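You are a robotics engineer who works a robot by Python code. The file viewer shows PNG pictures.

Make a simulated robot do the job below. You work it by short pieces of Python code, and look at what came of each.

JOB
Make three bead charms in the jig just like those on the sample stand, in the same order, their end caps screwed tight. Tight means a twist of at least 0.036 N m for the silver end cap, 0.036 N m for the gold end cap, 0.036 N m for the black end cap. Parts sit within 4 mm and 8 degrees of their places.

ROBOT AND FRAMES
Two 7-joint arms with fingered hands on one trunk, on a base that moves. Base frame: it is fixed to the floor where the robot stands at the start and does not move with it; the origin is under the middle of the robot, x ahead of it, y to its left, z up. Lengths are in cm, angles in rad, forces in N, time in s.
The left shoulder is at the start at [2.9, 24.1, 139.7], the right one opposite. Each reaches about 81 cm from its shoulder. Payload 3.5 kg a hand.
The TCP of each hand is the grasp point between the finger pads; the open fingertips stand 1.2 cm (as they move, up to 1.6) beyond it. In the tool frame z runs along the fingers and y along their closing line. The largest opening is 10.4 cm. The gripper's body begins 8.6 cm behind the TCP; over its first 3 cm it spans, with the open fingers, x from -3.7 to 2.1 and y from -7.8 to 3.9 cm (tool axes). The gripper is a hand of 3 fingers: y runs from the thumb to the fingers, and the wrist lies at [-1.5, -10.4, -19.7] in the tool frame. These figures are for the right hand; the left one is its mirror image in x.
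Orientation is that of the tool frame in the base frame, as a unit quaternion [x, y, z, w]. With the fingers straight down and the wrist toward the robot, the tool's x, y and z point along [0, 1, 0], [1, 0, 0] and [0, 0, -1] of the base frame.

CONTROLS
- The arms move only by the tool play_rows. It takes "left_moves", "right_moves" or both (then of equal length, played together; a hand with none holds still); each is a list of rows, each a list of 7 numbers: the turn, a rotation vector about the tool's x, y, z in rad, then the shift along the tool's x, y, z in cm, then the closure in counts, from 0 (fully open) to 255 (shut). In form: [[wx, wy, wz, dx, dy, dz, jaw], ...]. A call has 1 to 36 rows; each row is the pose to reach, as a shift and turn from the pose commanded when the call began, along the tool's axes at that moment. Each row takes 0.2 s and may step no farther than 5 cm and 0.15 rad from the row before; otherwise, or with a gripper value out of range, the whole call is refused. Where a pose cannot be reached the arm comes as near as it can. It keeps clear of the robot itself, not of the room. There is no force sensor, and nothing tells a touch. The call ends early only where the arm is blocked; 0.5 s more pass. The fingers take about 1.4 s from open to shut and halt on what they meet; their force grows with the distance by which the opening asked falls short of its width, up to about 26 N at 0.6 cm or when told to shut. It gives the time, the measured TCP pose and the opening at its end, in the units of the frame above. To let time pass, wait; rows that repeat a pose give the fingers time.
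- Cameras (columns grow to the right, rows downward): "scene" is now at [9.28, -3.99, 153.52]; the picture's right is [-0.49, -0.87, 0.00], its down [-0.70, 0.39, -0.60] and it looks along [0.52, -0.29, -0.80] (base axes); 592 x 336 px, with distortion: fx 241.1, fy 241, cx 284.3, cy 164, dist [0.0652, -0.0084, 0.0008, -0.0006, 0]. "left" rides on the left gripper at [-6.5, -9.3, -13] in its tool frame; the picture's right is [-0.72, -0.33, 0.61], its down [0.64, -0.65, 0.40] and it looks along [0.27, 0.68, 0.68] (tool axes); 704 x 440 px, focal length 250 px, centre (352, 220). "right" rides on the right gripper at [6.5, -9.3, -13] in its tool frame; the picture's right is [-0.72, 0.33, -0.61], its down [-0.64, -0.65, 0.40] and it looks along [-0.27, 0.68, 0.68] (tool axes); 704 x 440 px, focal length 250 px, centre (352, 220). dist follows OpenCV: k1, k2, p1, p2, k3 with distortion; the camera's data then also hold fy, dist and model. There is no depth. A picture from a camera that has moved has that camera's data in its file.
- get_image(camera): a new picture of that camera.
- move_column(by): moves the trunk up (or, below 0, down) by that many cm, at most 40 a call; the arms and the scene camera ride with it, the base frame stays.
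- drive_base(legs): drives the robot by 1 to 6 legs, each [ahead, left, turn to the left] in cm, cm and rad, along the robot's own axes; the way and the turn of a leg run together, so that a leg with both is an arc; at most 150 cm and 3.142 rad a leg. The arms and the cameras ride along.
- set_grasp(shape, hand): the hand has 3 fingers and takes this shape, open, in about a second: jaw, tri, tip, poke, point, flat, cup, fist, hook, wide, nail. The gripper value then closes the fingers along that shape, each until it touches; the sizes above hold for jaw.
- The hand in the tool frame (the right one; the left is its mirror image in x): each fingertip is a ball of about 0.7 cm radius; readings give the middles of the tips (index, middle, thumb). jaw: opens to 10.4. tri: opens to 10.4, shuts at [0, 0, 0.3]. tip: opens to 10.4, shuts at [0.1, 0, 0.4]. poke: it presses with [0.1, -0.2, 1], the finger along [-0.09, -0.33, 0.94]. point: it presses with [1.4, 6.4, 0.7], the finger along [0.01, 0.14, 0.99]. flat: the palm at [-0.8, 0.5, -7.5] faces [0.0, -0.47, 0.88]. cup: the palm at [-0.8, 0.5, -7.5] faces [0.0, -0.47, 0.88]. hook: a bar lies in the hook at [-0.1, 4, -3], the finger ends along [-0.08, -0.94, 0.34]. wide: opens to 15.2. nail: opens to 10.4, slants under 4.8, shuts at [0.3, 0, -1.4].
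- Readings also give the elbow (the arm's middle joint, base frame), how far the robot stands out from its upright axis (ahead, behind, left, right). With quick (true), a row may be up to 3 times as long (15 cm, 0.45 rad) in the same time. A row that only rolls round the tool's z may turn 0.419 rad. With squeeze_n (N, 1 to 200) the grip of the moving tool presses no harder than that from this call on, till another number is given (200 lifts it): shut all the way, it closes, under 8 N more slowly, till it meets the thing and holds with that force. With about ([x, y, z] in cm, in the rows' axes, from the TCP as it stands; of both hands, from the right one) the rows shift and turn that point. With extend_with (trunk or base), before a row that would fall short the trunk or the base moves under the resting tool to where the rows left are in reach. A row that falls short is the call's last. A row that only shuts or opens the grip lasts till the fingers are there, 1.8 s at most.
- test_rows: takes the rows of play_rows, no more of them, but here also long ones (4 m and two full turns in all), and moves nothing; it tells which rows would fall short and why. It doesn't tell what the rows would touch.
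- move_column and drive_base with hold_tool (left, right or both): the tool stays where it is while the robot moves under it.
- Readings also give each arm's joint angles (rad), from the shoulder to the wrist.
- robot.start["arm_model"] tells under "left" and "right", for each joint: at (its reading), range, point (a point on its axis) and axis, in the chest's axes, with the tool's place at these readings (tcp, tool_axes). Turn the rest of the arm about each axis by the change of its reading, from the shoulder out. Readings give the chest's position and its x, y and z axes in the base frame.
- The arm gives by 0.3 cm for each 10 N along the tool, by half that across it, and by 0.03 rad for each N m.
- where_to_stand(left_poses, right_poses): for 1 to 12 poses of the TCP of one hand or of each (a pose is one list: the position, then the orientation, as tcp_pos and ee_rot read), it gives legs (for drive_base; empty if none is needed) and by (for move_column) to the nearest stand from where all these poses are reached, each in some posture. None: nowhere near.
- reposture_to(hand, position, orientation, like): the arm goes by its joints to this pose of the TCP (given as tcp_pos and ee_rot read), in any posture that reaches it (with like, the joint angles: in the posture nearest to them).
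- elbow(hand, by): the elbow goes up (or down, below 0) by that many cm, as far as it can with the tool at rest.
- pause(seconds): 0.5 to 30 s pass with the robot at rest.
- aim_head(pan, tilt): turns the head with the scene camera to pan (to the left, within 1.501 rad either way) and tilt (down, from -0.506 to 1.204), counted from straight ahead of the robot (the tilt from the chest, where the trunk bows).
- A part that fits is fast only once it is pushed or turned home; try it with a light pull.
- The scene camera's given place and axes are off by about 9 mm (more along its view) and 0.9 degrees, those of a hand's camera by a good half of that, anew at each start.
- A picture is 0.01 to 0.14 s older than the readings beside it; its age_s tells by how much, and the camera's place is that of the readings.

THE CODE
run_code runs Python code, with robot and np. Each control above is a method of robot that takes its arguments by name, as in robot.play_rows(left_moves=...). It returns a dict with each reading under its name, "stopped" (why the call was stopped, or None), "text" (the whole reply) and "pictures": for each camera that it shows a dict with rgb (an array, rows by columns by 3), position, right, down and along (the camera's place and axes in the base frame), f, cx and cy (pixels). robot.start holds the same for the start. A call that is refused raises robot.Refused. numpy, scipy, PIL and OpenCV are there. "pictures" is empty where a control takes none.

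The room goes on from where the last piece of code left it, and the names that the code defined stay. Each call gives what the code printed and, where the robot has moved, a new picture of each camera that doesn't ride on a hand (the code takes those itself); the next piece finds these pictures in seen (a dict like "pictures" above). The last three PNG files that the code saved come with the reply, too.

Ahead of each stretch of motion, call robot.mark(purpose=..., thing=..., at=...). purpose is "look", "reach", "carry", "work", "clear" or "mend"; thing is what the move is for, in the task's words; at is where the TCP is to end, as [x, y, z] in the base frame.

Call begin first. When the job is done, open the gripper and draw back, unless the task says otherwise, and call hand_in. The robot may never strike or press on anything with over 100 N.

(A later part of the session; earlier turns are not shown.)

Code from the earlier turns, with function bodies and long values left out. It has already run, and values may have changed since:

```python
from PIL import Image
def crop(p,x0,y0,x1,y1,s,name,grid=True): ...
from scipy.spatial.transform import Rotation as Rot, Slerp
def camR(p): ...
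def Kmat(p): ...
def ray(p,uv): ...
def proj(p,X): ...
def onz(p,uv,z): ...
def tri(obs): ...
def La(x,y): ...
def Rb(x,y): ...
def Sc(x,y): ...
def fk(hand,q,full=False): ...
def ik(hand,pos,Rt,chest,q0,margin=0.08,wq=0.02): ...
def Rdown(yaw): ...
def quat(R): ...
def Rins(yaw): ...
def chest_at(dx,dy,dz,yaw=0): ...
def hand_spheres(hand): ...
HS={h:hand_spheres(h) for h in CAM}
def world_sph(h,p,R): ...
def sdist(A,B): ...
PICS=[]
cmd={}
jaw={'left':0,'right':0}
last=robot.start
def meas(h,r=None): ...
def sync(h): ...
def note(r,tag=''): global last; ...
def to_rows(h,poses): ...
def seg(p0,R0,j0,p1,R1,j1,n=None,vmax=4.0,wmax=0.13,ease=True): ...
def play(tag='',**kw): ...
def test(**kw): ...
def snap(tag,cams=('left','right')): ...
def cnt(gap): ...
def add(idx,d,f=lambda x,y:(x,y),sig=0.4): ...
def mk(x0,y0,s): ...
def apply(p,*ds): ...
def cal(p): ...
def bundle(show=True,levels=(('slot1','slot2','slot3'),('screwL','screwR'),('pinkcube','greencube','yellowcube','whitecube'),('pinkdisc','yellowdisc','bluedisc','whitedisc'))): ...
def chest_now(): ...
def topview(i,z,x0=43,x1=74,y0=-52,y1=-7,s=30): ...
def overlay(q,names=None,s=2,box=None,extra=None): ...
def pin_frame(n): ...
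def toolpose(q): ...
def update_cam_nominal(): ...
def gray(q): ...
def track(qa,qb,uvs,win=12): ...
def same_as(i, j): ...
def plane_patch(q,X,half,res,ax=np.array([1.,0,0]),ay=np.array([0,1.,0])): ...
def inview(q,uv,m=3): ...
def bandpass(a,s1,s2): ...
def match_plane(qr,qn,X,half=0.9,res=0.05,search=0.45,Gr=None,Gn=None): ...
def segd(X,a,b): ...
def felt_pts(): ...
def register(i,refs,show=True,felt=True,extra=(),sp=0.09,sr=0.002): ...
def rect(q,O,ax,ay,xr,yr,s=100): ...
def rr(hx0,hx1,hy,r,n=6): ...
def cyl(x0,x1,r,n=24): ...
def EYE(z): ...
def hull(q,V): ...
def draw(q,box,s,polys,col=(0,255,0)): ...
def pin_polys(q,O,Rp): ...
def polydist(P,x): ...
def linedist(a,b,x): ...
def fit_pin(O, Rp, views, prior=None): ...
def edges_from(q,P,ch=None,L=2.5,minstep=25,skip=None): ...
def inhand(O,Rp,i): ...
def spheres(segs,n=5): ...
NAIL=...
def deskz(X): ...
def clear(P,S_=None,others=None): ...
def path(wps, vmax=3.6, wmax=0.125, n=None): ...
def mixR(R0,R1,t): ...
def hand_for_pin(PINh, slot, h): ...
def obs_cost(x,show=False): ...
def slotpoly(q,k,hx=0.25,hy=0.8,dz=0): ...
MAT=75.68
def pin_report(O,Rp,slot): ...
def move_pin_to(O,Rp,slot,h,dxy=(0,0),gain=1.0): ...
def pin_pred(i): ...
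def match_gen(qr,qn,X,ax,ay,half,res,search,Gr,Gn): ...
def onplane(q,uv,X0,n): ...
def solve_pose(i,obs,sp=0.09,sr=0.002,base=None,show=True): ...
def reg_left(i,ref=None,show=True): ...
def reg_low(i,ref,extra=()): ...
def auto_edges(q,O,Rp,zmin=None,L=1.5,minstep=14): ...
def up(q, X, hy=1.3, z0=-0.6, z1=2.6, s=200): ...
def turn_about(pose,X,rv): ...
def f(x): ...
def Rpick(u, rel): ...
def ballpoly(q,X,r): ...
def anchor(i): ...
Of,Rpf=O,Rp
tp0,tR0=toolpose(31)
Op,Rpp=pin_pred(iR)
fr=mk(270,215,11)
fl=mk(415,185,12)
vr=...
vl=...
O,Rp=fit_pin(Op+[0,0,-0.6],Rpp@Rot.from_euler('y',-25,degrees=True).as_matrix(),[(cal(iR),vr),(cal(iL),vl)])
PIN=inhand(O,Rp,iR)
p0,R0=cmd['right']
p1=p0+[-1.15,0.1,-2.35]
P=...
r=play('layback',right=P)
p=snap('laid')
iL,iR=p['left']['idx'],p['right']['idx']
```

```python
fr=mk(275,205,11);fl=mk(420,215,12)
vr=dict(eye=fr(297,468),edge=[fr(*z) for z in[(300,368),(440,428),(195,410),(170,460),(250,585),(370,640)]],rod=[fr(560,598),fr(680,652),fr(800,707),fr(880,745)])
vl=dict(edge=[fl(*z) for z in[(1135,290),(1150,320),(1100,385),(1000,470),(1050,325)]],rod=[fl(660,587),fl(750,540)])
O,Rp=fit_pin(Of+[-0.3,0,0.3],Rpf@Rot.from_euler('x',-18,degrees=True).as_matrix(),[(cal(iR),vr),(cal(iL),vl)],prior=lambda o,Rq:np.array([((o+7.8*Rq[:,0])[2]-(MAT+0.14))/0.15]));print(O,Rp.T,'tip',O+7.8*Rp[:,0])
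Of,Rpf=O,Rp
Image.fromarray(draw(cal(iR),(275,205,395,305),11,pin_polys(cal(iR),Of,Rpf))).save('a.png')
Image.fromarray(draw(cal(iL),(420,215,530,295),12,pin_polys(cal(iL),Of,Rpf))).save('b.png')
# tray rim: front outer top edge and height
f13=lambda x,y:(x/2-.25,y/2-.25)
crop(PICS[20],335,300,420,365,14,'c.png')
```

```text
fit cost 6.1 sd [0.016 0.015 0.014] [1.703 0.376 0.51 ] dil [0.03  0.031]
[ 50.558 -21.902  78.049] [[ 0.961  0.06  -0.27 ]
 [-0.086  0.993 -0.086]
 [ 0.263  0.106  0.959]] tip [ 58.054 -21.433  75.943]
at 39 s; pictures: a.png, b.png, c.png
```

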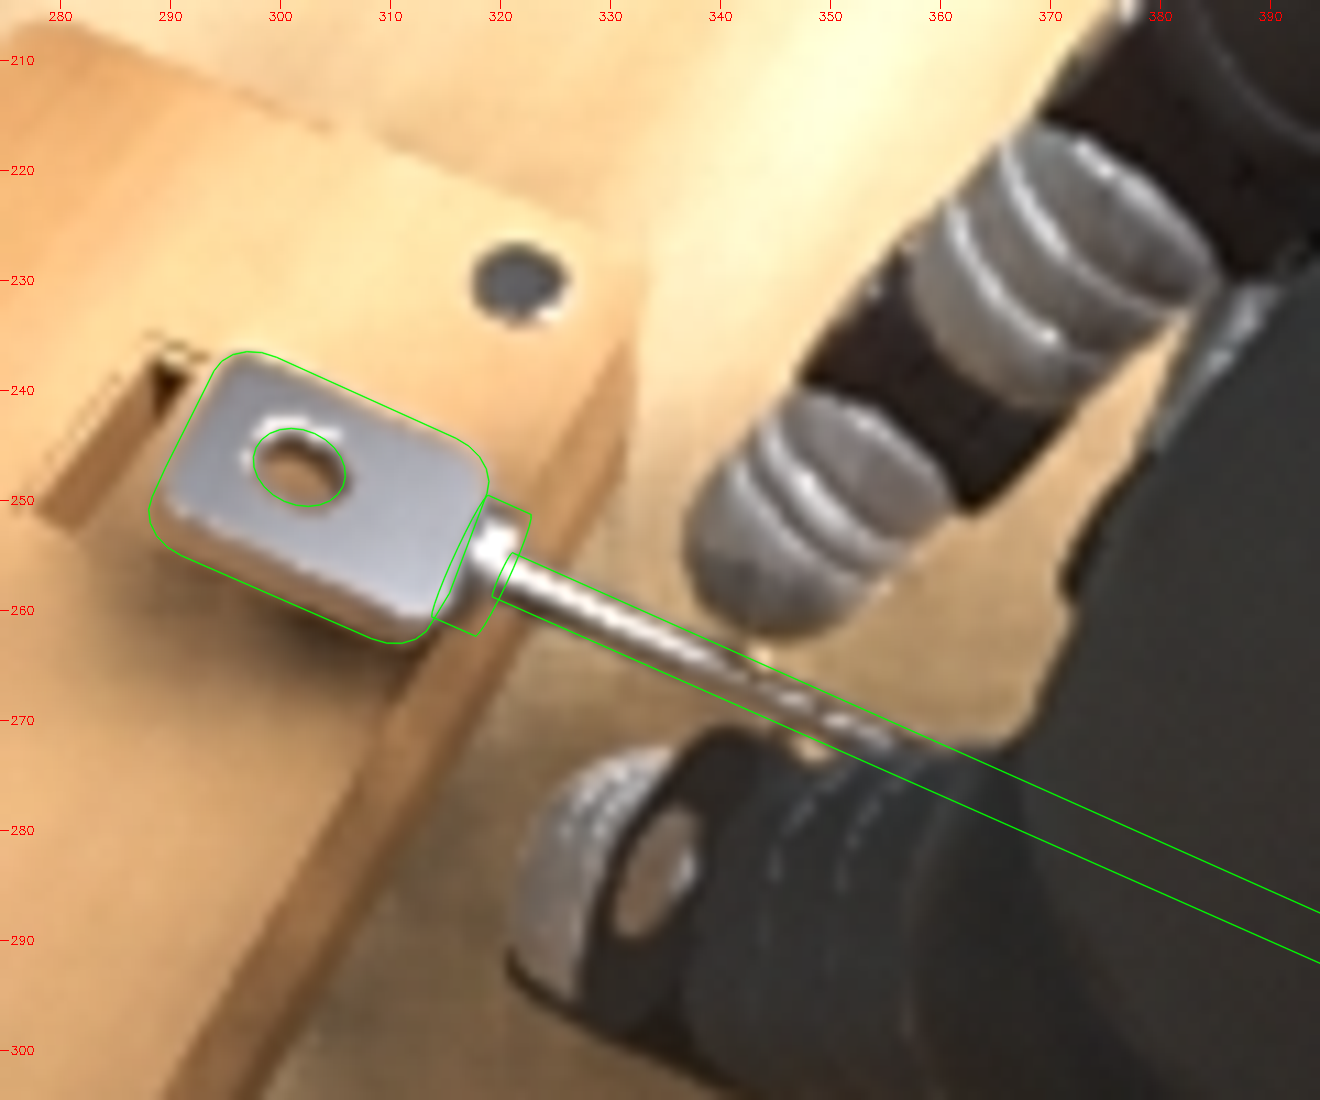

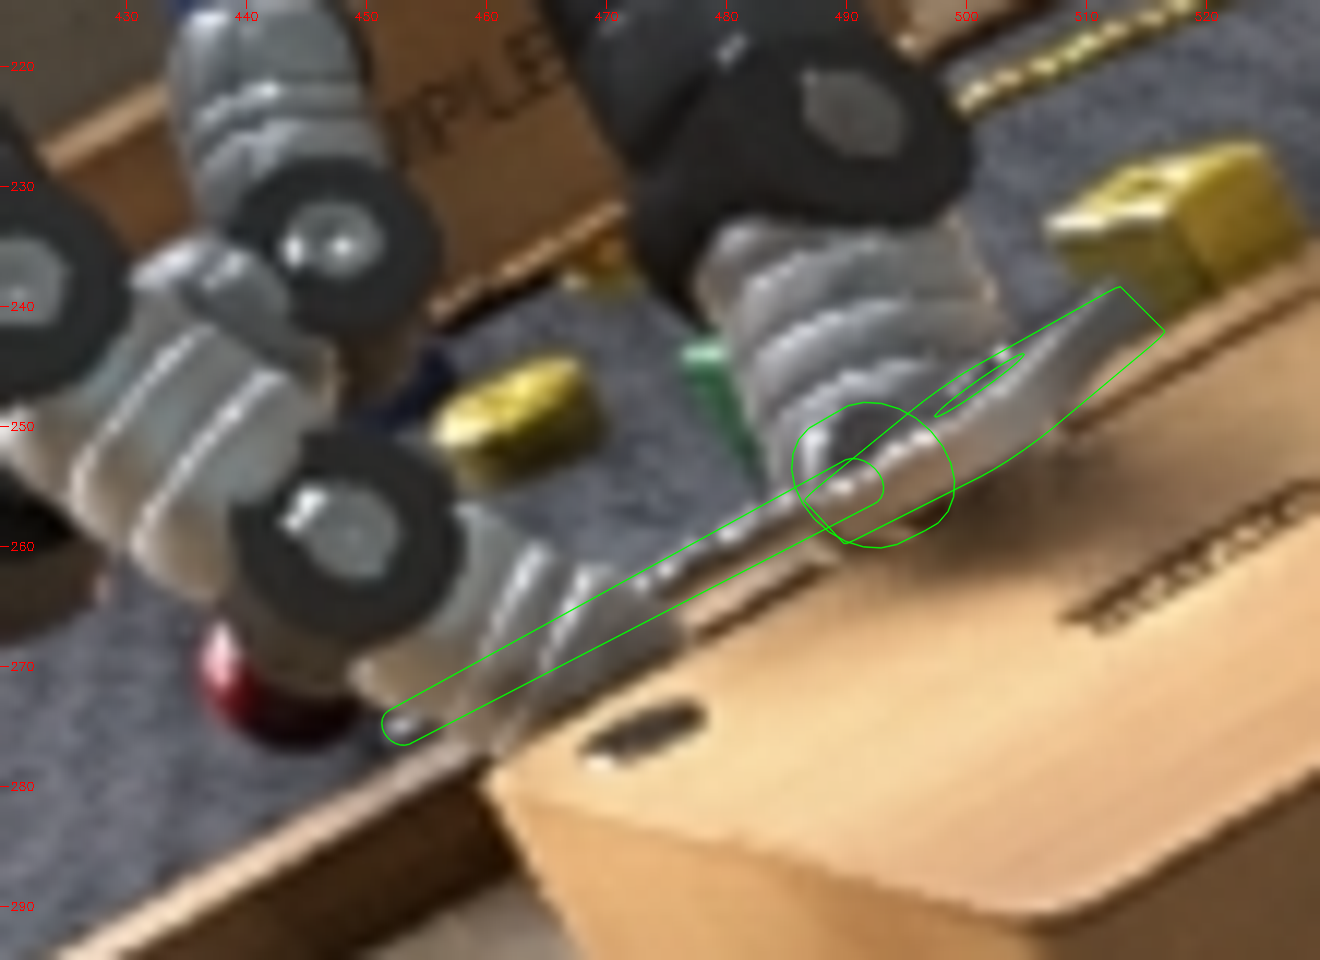

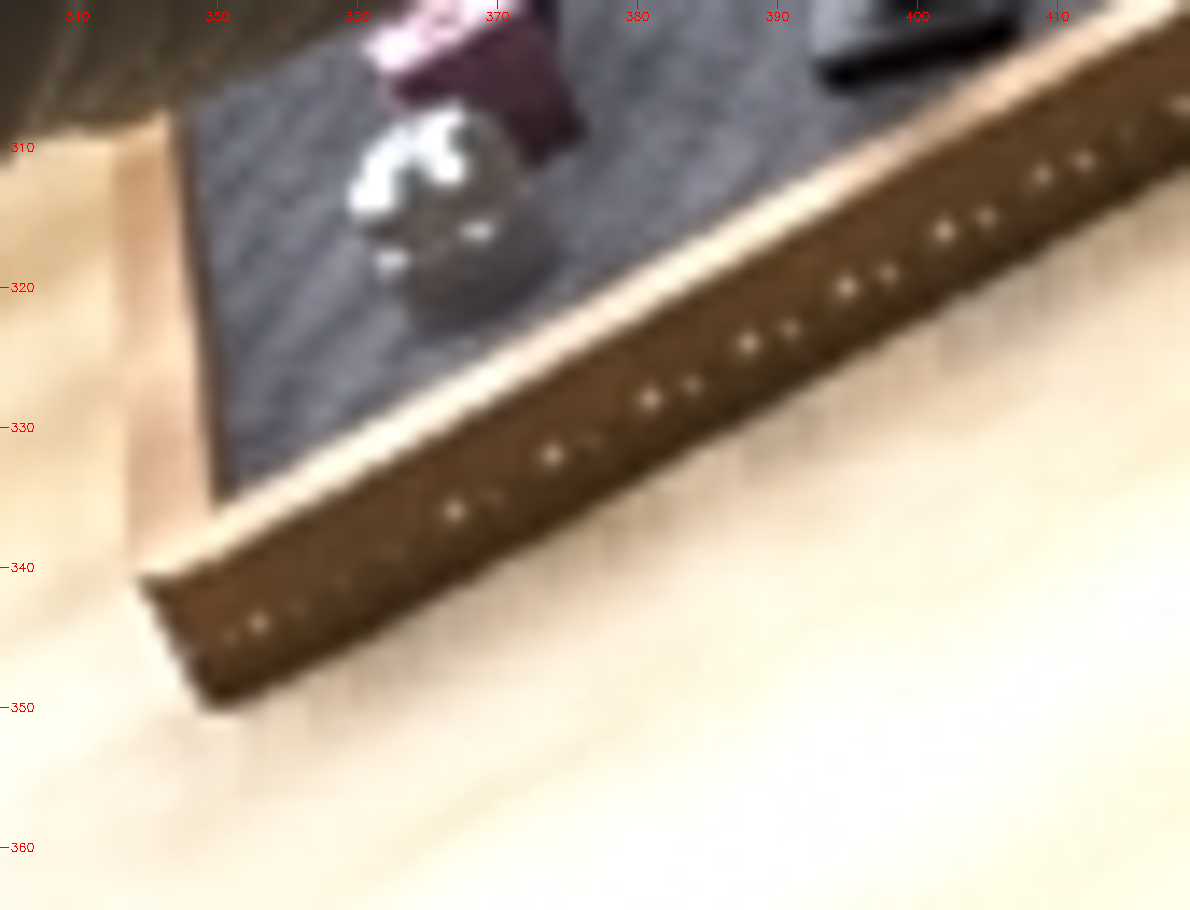

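```python
p2=snap('laid2');register(p2['right']['idx'],[35]);reg_left(p2['left']['idx'])
print(track(PICS[35],p2['right'],[(321,230),(284,243),(345,254),(333,283),(301,247)],9))
for i in (11,13,17,21,23,25,27,29,31,33,35,37):
    q=PICS[i];tp,tR=toolpose(i);c=q['cmd']['right'];pm,Rm=meas('right',q['read'])
    chp,chR=np.array(q['read']['chest position']),np.array(q['read']['chest axes']).T;fp,fR=fk('right',q['read']['right_joint angles'])
    print(i,q['tag'],'cam-cmd',tp-c[0],Rot.from_matrix(tR@c[1].T).as_rotvec()*1000,'cam-read',tp-pm,'cam-fk',tp-(np.array([11.45,-9.95,112.9])+chR@fp),chp)
```

```text
reg 37 right 6 med err 0.03 max 0.22 [-0.205  0.012  0.058] [ 0.281 -1.081  0.138]
reg 36 left 16 med 0.06 max 0.36 [ 0.01  -0.029  0.044] [-1.783 -1.232 -0.785]
[[ 0.018  0.004  1.   ]
 [ 0.004 -0.008  1.   ]
 [ 0.008  0.02   1.   ]
 [ 0.02  -0.011  1.   ]
 [ 0.002  0.008  1.   ]]
11 overpin cam-cmd [-0.227 -0.036 -0.115] [-1.509  0.477  0.109] cam-read [-0.071 -0.063  0.115] cam-fk [ 0.096  0.107 -0.067] [ 11.45  -9.87 112.85]
13 pin_down cam-cmd [-0.246 -0.104 -0.075] [-1.388 -0.755  2.117] cam-read [-0.111  0.056  0.035] cam-fk [ 0.074  0.011 -0.08 ] [ 11.44  -9.84 112.85]
17 pin_lift cam-cmd [ 0.113  0.034 -0.086] [-0.753  1.531  1.941] cam-read [ 0.024  0.108 -0.076] cam-fk [ 0.049  0.    -0.058] [ 11.43  -9.84 112.85]
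21 pin_over2 cam-cmd [ 0.116 -0.077  0.134] [-3.052  2.149  2.891] cam-read [ 0.084 -0.053  0.14 ] cam-fk [0.132 0.049 0.119] [ 11.42  -9.85 112.86]
23 pin_near cam-cmd [0.089 0.05  0.024] [-2.907  3.242 -1.491] cam-read [0.048 0.033 0.249] cam-fk [0.146 0.078 0.149] [ 11.43  -9.84 112.86]
25 pin_enter cam-cmd [0.172 0.089 0.037] [ 1.937  0.093 -3.372] cam-read [0.027 0.184 0.251] cam-fk [0.171 0.117 0.113] [ 11.42  -9.84 112.86]
27 pin_enter2 cam-cmd [-0.018  0.128  0.008] [ 1.116  3.635 -0.494] cam-read [0.044 0.062 0.121] cam-fk [0.166 0.123 0.098] [ 11.43  -9.84 112.86]
29 fallen cam-cmd [-0.259  0.279  0.035] [-4.07   3.291 -2.299] cam-read [-0.139  0.062 -0.108] cam-fk [-0.06   0.182  0.008] [ 11.42  -9.83 112.89]
31 atrod cam-cmd [ 0.153 -0.021 -0.092] [ 3.338 -4.448  0.954] cam-read [-0.156  0.214 -0.022] cam-fk [-0.104  0.191  0.041] [ 11.42  -9.84 112.89]
33 lifted cam-cmd [ 0.065  0.055 -0.04 ] [-2.246 -0.824  0.508] cam-read [-0.192  0.259  0.008] cam-fk [-0.091  0.14  -0.05 ] [ 11.42  -9.84 112.89]
35 laid cam-cmd [-0.18  -0.08   0.022] [ 2.485  1.448 -0.072] cam-read [-0.172  0.148 -0.01 ] cam-fk [-0.073  0.166 -0.019] [ 11.42  -9.84 112.89]
37 laid2 cam-cmd [-0.183 -0.079  0.017] [ 3.149  0.711 -0.528] cam-read [-0.174  0.149 -0.015] cam-fk [-0.076  0.167 -0.023] [ 11.42  -9.84 112.89]
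at 39 s; pictures: none, as the robot has not moved
```

```python
anchor(35);p0,R0=cmd['right'];u=Rpf[:,0]
ch=chest_now()
PINCH=np.array([0.15,-0.05,0.33])
for rel in (25,30,35):
    Rg=Rpick(u,rel);G=Of+0.55*u;q,e=ik('right',G-Rg@PINCH,Rg,ch,np.array(last['right_joint angles']));print(rel,q,round(e,2))
Rg=Rpick(u,30);G=Of+0.55*u;n_=np.cross(u,Rg[:,1]);Gc=G+n_*(78.1-G[2])/n_[2];print(G,Gc)
pg=Gc-Rg@PINCH;jo=cnt(2.4)
P=path([(p0,R0,jaw['right']),(p0+[0.1,-0.1,0.7],mixR(R0,Rg,0.2),jo),(pg+[1.0,0,0.6],mixR(R0,Rg,0.7),jo),(pg+[0,0,0.3],Rg,jo),(pg,Rg,jo)],vmax=1.2)
P=[(a,b,jo) for a,b,c in P];print(len(P),clear(P));t=test(right=P)
if 'every row' in t['text']:
    robot.mark(purpose='mend',thing='silver pin',at=list(map(float,pg)))
    r=play('atplate',right=P);print(r['right_fingertips'])
    p=snap('atplate');iL,iR=p['left']['idx'],p['right']['idx'];reg_left(iL);o=register(iR,[29,31,35])
    tp,tR=toolpose(iR);print('tcp',tp,'cmd',cmd['right'][0]);tips=[tp+tR@np.array(last['right_fingertips'][k]) for k in(0,2)];print([Rpf.T@(X-Of) for X in tips],tips)
    Image.fromarray(draw(cal(iR),(290,215,400,315),11,pin_polys(cal(iR),Of,Rpf)+[ballpoly(cal(iR),X,0.7) for X in tips])).save('a.png')
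    Image.fromarray(draw(cal(iL),(440,205,550,295),12,pin_polys(cal(iL),Of,Rpf)+[ballpoly(cal(iL),X,0.7) for X in tips])).save('b.png')
```

```text
25 [ 1.174  0.192 -0.806  0.681  1.576 -1.865 -1.003] 0.0
30 [ 1.279  0.068 -0.819  0.325  1.541 -1.916 -1.144] 0.0
35 [ 1.358  0.05  -1.386  0.198  2.093 -1.882 -1.183] 0.99
[ 51.087 -21.869  77.901] [ 51.142 -21.866  78.1  ]
5 [[ 1.1  1.9  0.5  0.2 -0.1]
 [ 3.1  3.   2.9  2.8  2.8]]
every row is in reach
right fingertips at the last pose, as now bent (base frame): [[51.3, -20.7, 77.9], [55.7, -22.1, 80.8], [51.5, -23.4, 78.0]]
atplate right t 40.5 pos [ 51.61 -21.87  78.44] err [ 0.13  -0.076  0.217] roterr [-0.001  0.002  0.003] gap 2.37 q [1.304, 0.068, -0.906, 0.304, 1.625, -1.909, -1.15]
[[-0.07, 1.96, 0.44], [-0.92, -0.37, -4.71], [0.02, -2.02, 0.21]]
reg 38 left 20 med 0.07 max 6.85 [-0.006 -0.036  0.033] [-1.512 -1.268 -1.068]
reg 39 right 6 med err 0.13 max 0.26 [-0.134 -0.06  -0.059] [ 0.206 -0.563  0.487]
tcp [ 51.445 -21.762  78.36 ] cmd [ 51.48  -21.794  78.223]
[array([0.608, 2.024, 0.306]), array([ 0.662, -1.962,  0.196])] [array([ 51.049, -19.824,  78.004]), array([ 51.415, -23.789,  78.228])]
at 40 s; pictures: scene, a.png, b.png
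```

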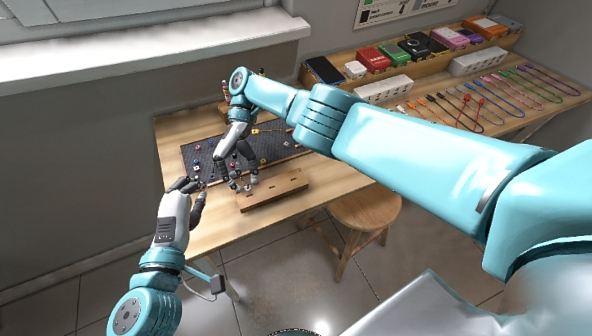

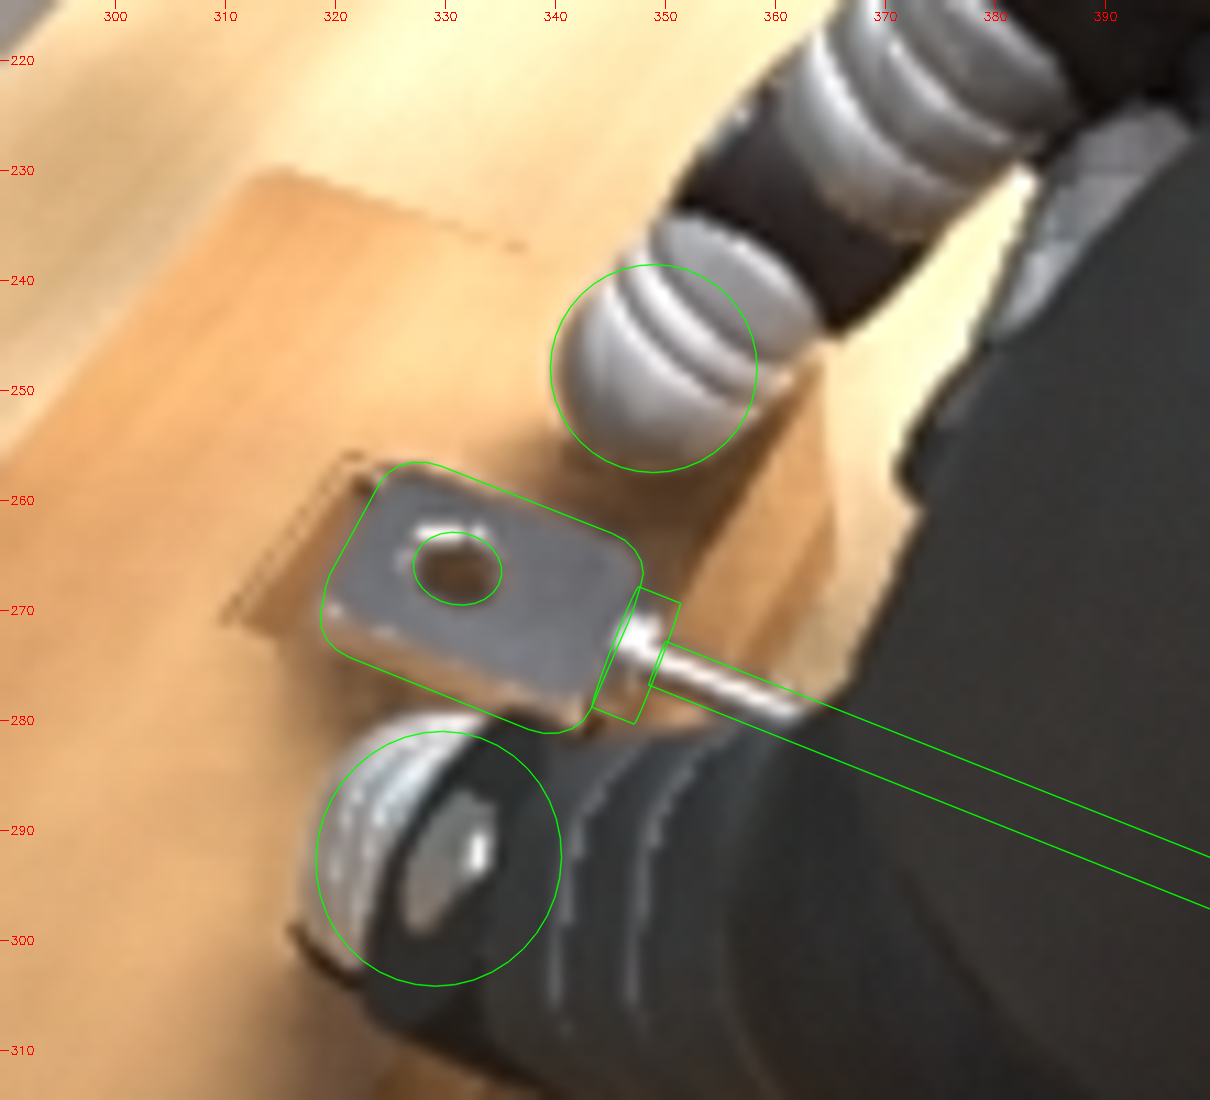

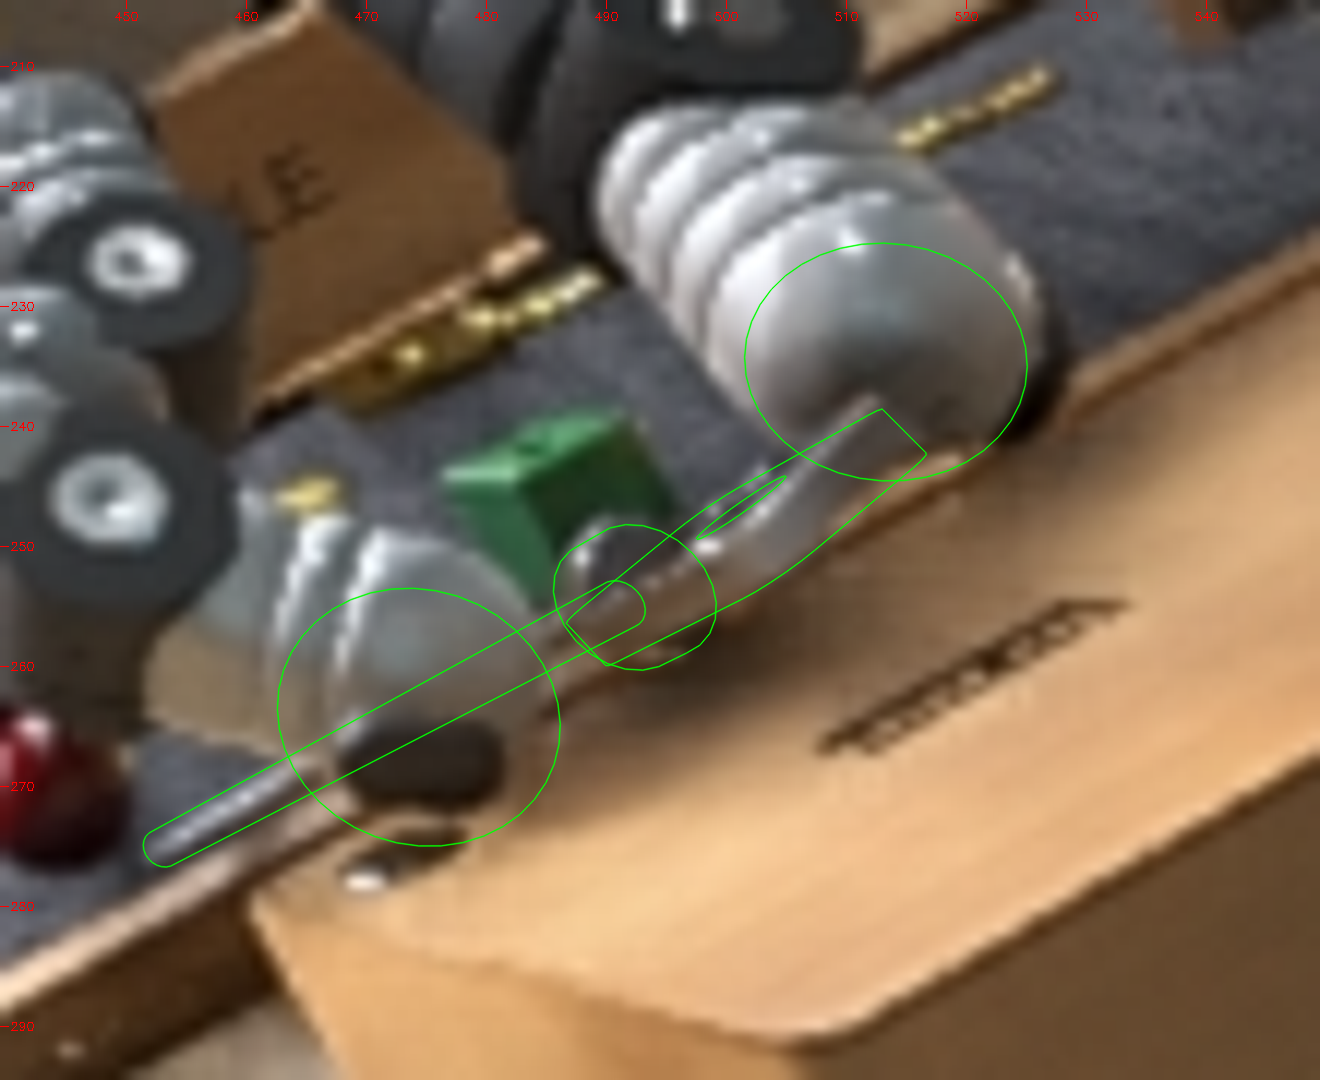

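```python
anchor(iR);p0,R0=cmd['right'];p1=p0+[-0.08,0,-0.12]
r=play('gripW',right=[(p1,R0,jo),(p1,R0,255),(p1,R0,255),(p1+[0,0,0.7],R0,255),(p1+[0,0,1.6],R0,255)],squeeze_n=4);print(r['right_fingertips'])
p=snap('gripW');iL,iR=p['left']['idx'],p['right']['idx'];reg_left(iL);o=register(iR,[29,39,35])
tp0,tR0=toolpose(39);PIN=(tR0.T@(Of-tp0-[-0.08,0,-0.12]),tR0.T@Rpf);Op,Rpp=pin_pred(iR)
Image.fromarray(draw(cal(iR),(300,230,390,305),14,pin_polys(cal(iR),Op,Rpp))).save('a.png')
Image.fromarray(draw(cal(iL),(425,190,525,275),13,pin_polys(cal(iL),Op,Rpp))).save('b.png')
```

```text
gripW right t 41.9 pos [ 51.66 -21.95  79.75] err [ 0.295 -0.188 -0.09 ] roterr [-0.001 -0.002 -0.001] gap 0.0 q [1.262, 0.14, -0.873, 0.503, 1.648, -1.927, -1.025]
[[0.19, 0.37, 0.45], [-0.9, -0.31, -4.83], [-0.05, -0.65, 0.3]]
reg 40 left 19 med 0.12 max 7.04 [ 0.006 -0.024  0.057] [-1.504 -1.197 -0.747]
reg 41 right 8 med err 0.15 max 0.53 [-0.166 -0.028 -0.09 ] [-0.159 -0.81   0.638]
at 42 s; pictures: scene, a.png, b.png
```

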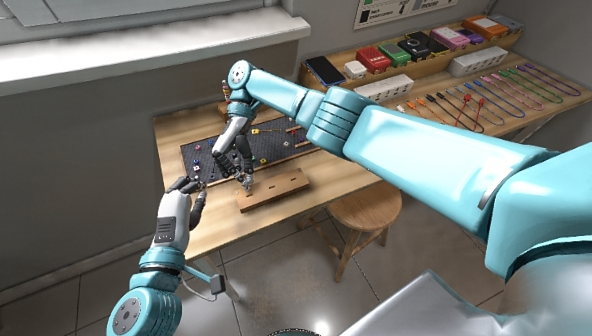

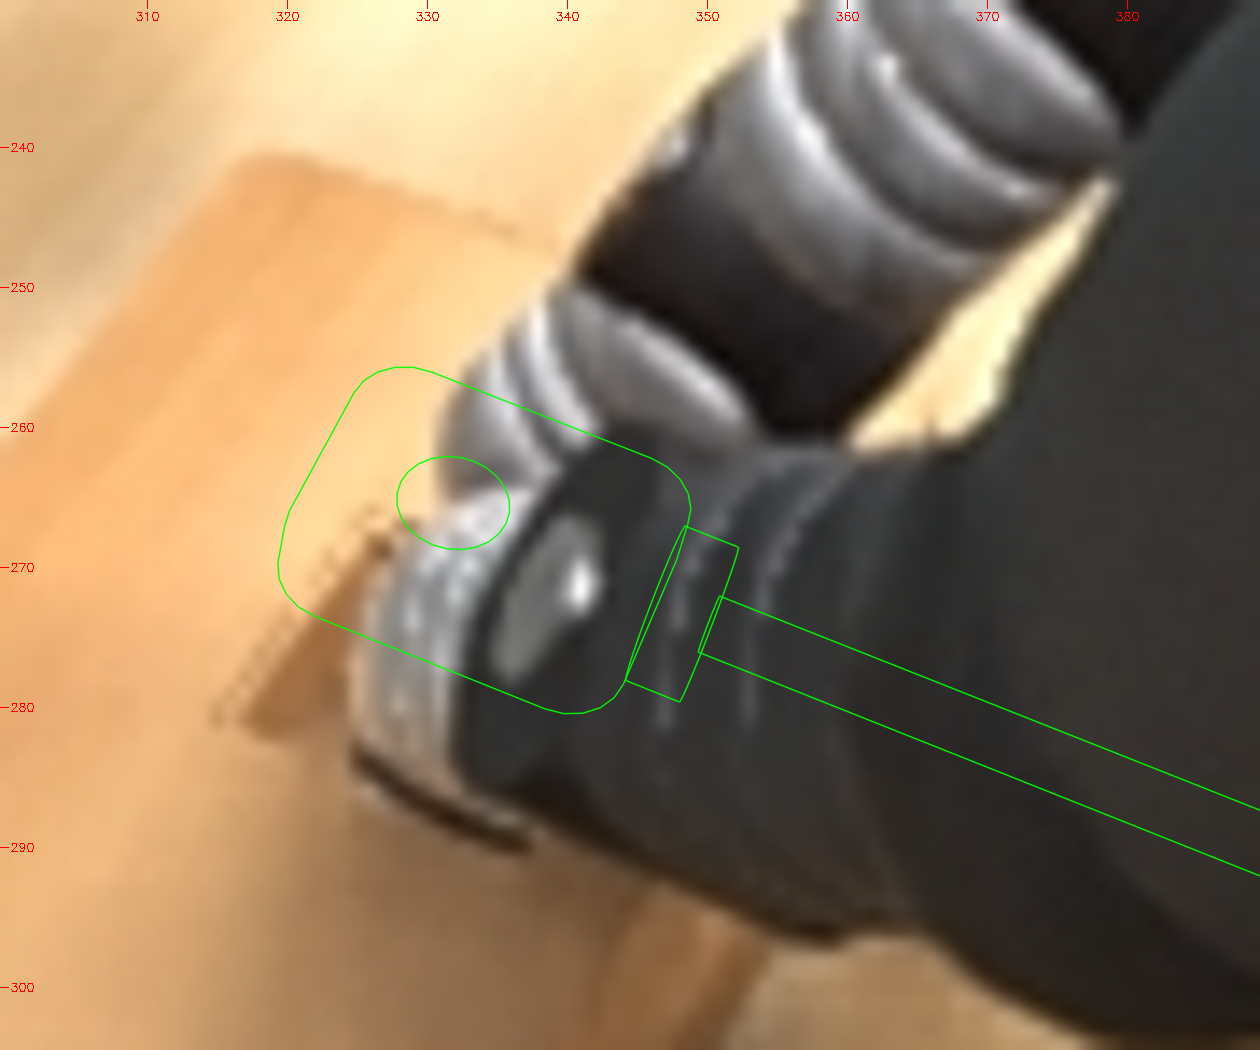

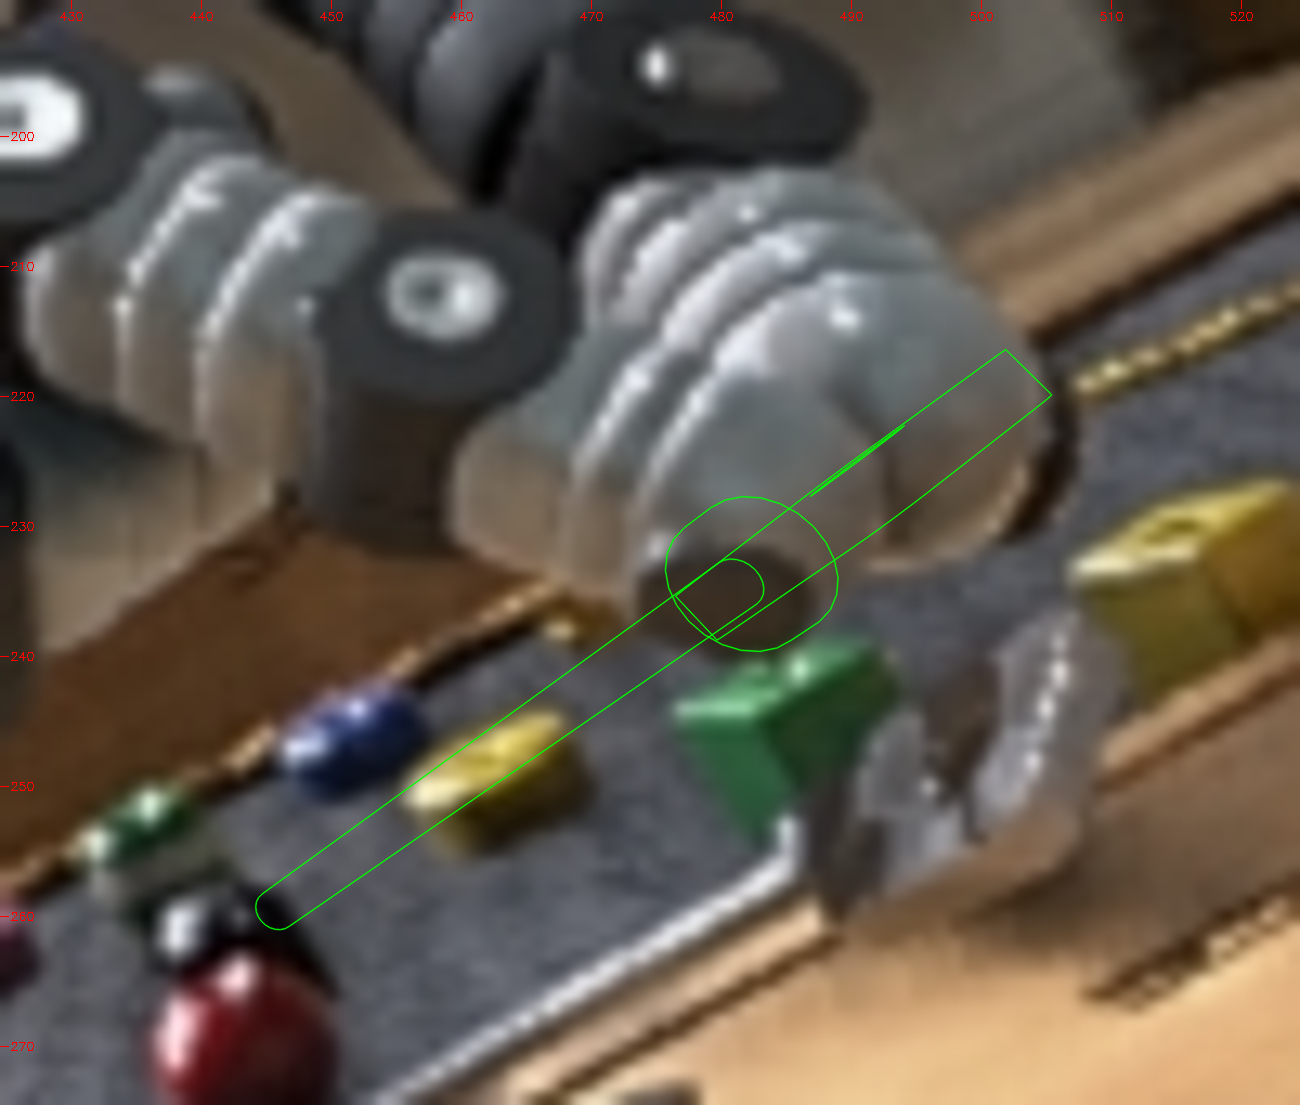

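```python
crop(p['left'],435,220,535,295,14,'a.png')
crop(p['right'],280,225,440,345,8,'b.png')
crop(seen['scene'],215,150,275,210,16,'c.png')
print(last['text'])
```

```text
t: 41.9
left_tcp_pos: [52.96, -12.79, 80.73]
left_ee_rot: [0.743, 0.491, 0.148, 0.43]
left_finger_gap: 0.27
left_shape: jaw
left_fingertips: [[-0.63, 0.76, 0.35], [1.08, 0.86, 0.4], [-0.01, -0.88, 0.21]]
left_joint angles: [0.211, 0.278, -0.803, 1.906, -1.019, -0.374, 1.398]
left_elbow: [15.9, 19.95, 82.76]
right_tcp_pos: [51.66, -21.95, 79.75]
right_ee_rot: [-0.03, 0.921, -0.013, -0.389]
right_finger_gap: 0.0
right_shape: tip
right_fingertips: [[0.19, 0.37, 0.45], [-0.9, -0.31, -4.83], [-0.05, -0.65, 0.3]]
right_joint angles: [1.262, 0.14, -0.873, 0.503, 1.648, -1.927, -1.025]
right_elbow: [40.69, -36.16, 99.34]
right joints allow a turn about the tool's z of: [2.967, 0.0]
trunk travel left (down, up): [-22.3, 53.1]
robot x, y, heading: [4.39, -10.08, -0.005]
stands out: [68.2, 24.0, 37.1, 33.3]
chest position: [11.64, -9.93, 112.91]
chest axes: [[0.9801, -0.0013, -0.1983], [0.0013, 1.0, -0.0001], [0.1983, -0.0002, 0.9801]]
head pan, tilt: [-0.511, 0.929]
at 42 s; pictures: a.png, b.png, c.png
```

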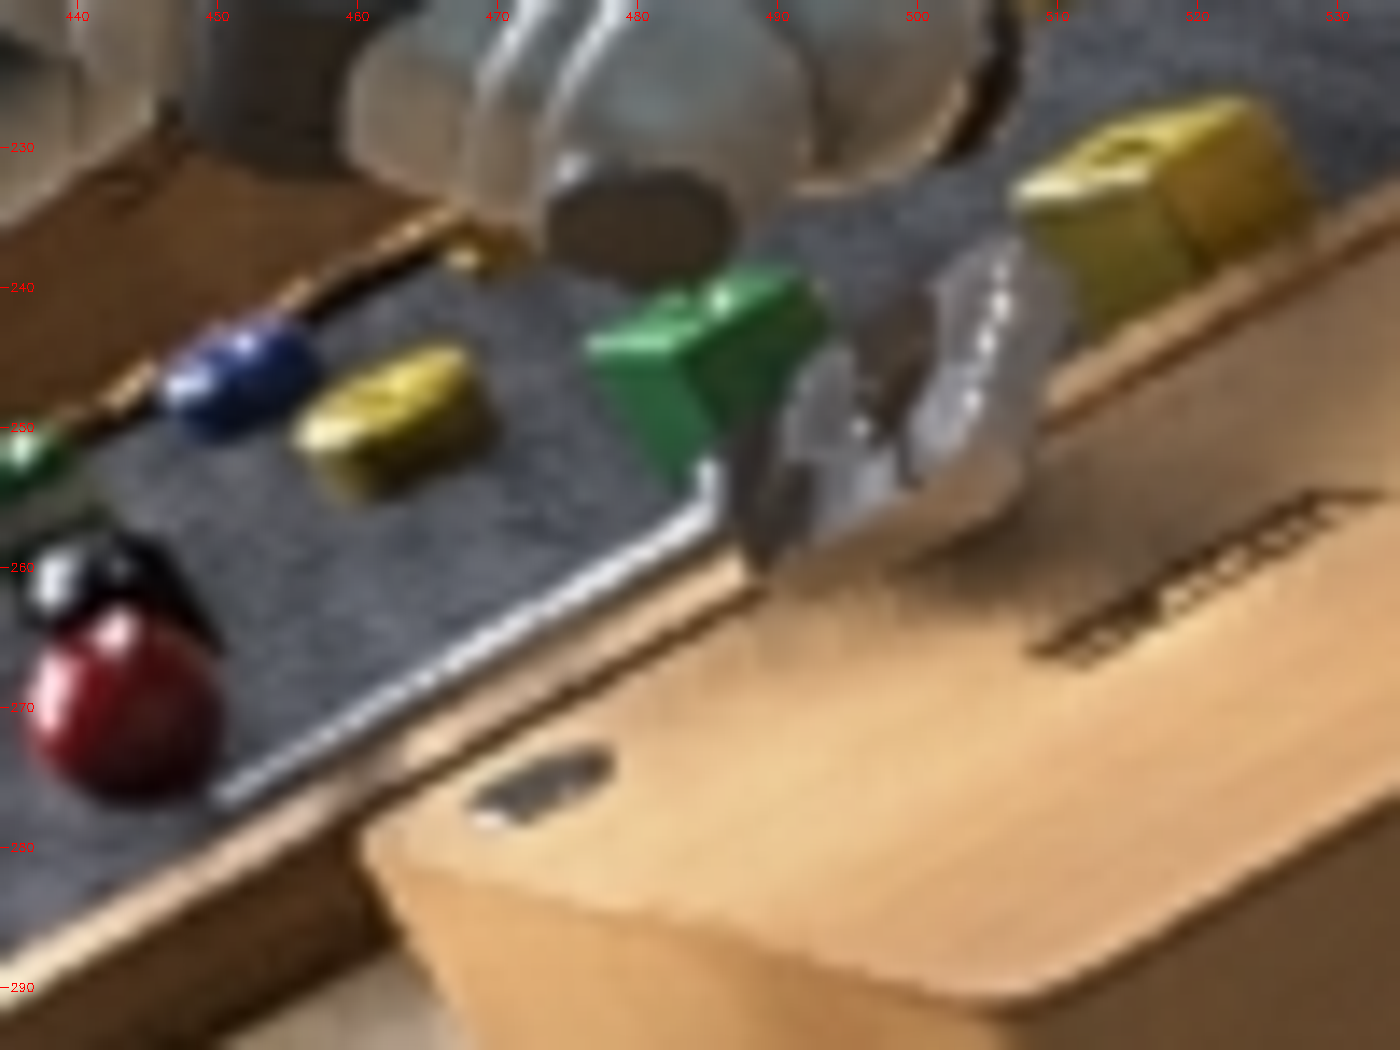

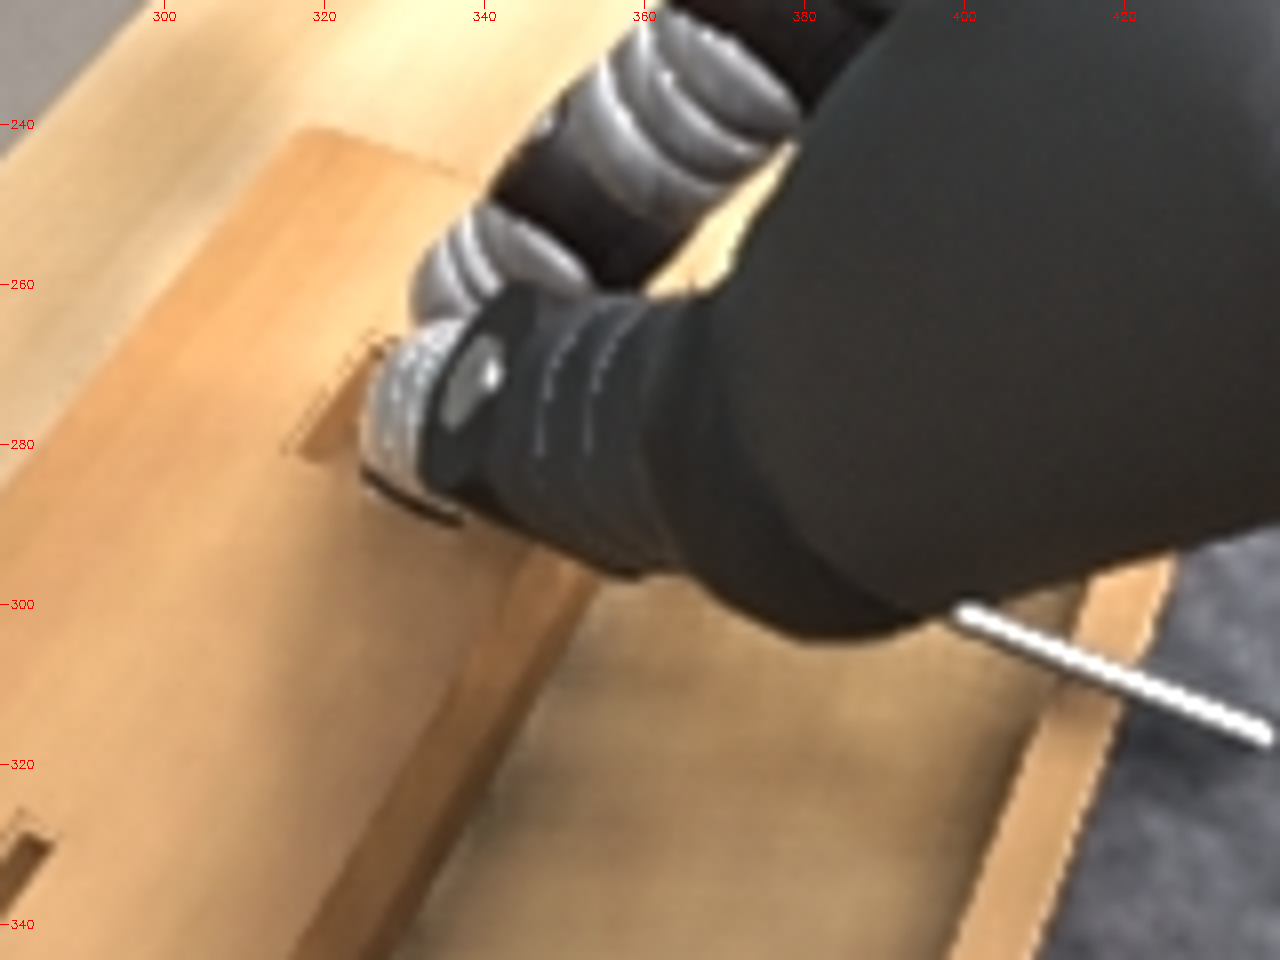

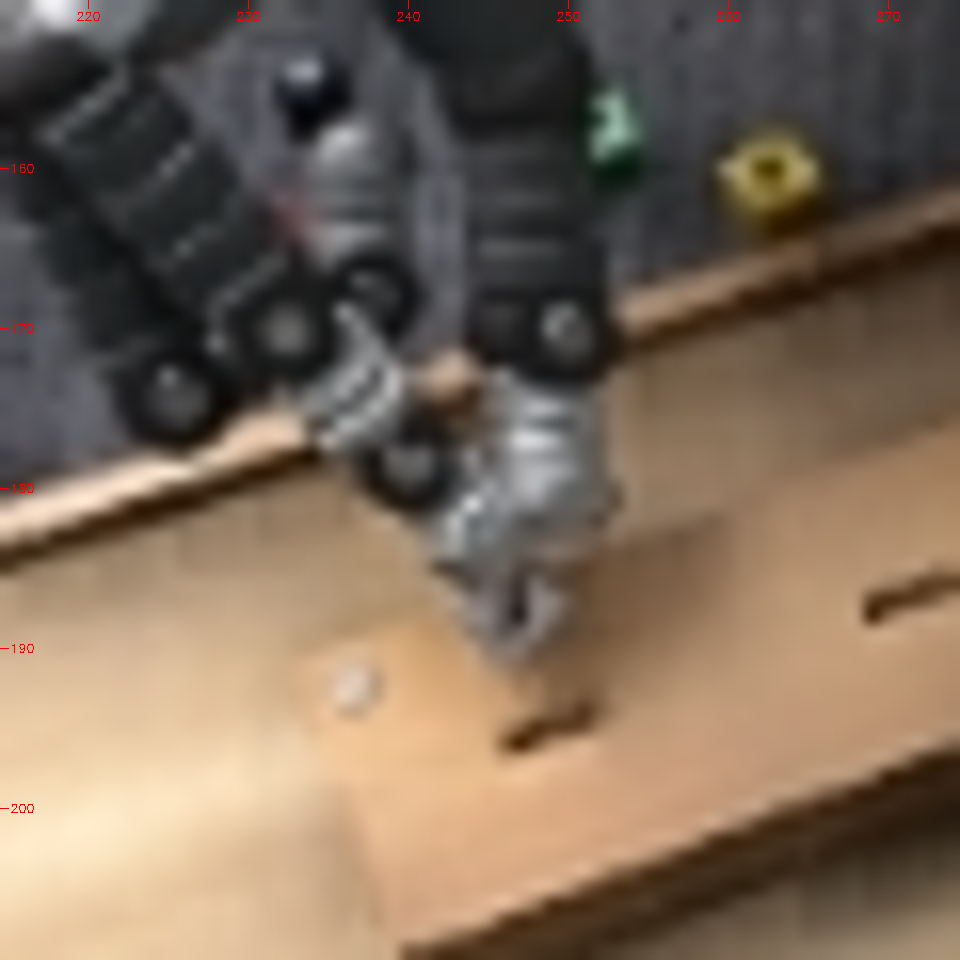

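```python
fl=mk(435,220,14);fr=mk(280,225,8)
vr=dict(rod=[fr(965,612),fr(1080,660),fr(1200,710)],tip=fr(1275,740))
vl=dict(eye=fl(893,372),tip=fl(218,803),rod=[fl(400,697),fl(600,582)],edge=[fl(*z) for z in[(1050,275),(1065,340),(1030,460),(950,540),(850,575),(975,248),(820,355)]])
O,Rp=fit_pin(Of,Rpf@Rot.from_euler('x',-30,degrees=True).as_matrix(),[(cal(iR),vr),(cal(iL),vl)]);print(O,Rp.T,'tip',O+7.8*Rp[:,0]);Of,Rpf=O,Rp
Image.fromarray(draw(cal(iL),(435,220,535,295),12,pin_polys(cal(iL),Of,Rpf))).save('c.png')
u=Rpf[:,0];roll=np.degrees(np.arcsin(Rpf[2,1]));print('roll',roll)
HS['right']=NAIL;NPINCH=np.array([0.42,-0.1,-1.12])
def Rnail(u,rel,roll): return Rot.from_rotvec(np.array(u)*np.radians(roll)).as_matrix()@Rpick(u,rel)
Rg=Rnail(u,4,-20);g=Of+u*4.0;pg=g-Rg@NPINCH;print(Rg.T@Rpf)
anchor(iR);p0,R0=cmd['right'];pm=pg+[-0.5,-1.5,9.0]
P1=path([(p0,R0,255),(pm,mixR(R0,Rg,0.7),255)]);P2=path([(pm,mixR(R0,Rg,0.7),0),(pg+[0,-0.7,5.5],Rg,cnt(1.6)),(pg+[0,0,2.2],Rg,cnt(1.3))],vmax=1.4)
P2=[(a,b,cnt(1.3)) for a,b,c in P2]
print(clear(P1),clear(P2),clear([(pg,Rg,0)]));t=test(right=P1+P2+[(pg,Rg,200)])
```

```text
fit cost 20.7 sd [0.036 0.044 0.019] [2.232 0.251 0.517] dil [0.    0.013]
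[ 50.673 -21.823  78.07 ] [[ 0.958  0.08  -0.274]
 [-0.207  0.856 -0.474]
 [ 0.197  0.511  0.837]] tip [ 58.147 -21.198  75.929]
roll -28.294677084587867
[[-0.998 -0.012  0.069]
 [-0.     0.986  0.166]
 [-0.07   0.165 -0.984]]
[[3.4 5.6 7.  7.4 7.8]
 [2.6 3.1 3.6 4.2 4.3]] [[7.3 6.2 4.9 3.6 2.3 1.3 0.9]
 [4.1 3.5 2.8 2.2 1.8 1.5 1.4]] [[-1.3]
 [ 1.3]]
every row is in reach
right fingertips at the last pose, as now bent (base frame): [[54.4, -21.7, 75.3], [57.1, -20.4, 79.8], [54.8, -22.6, 75.7]]
at 42 s; pictures: scene, c.png
```

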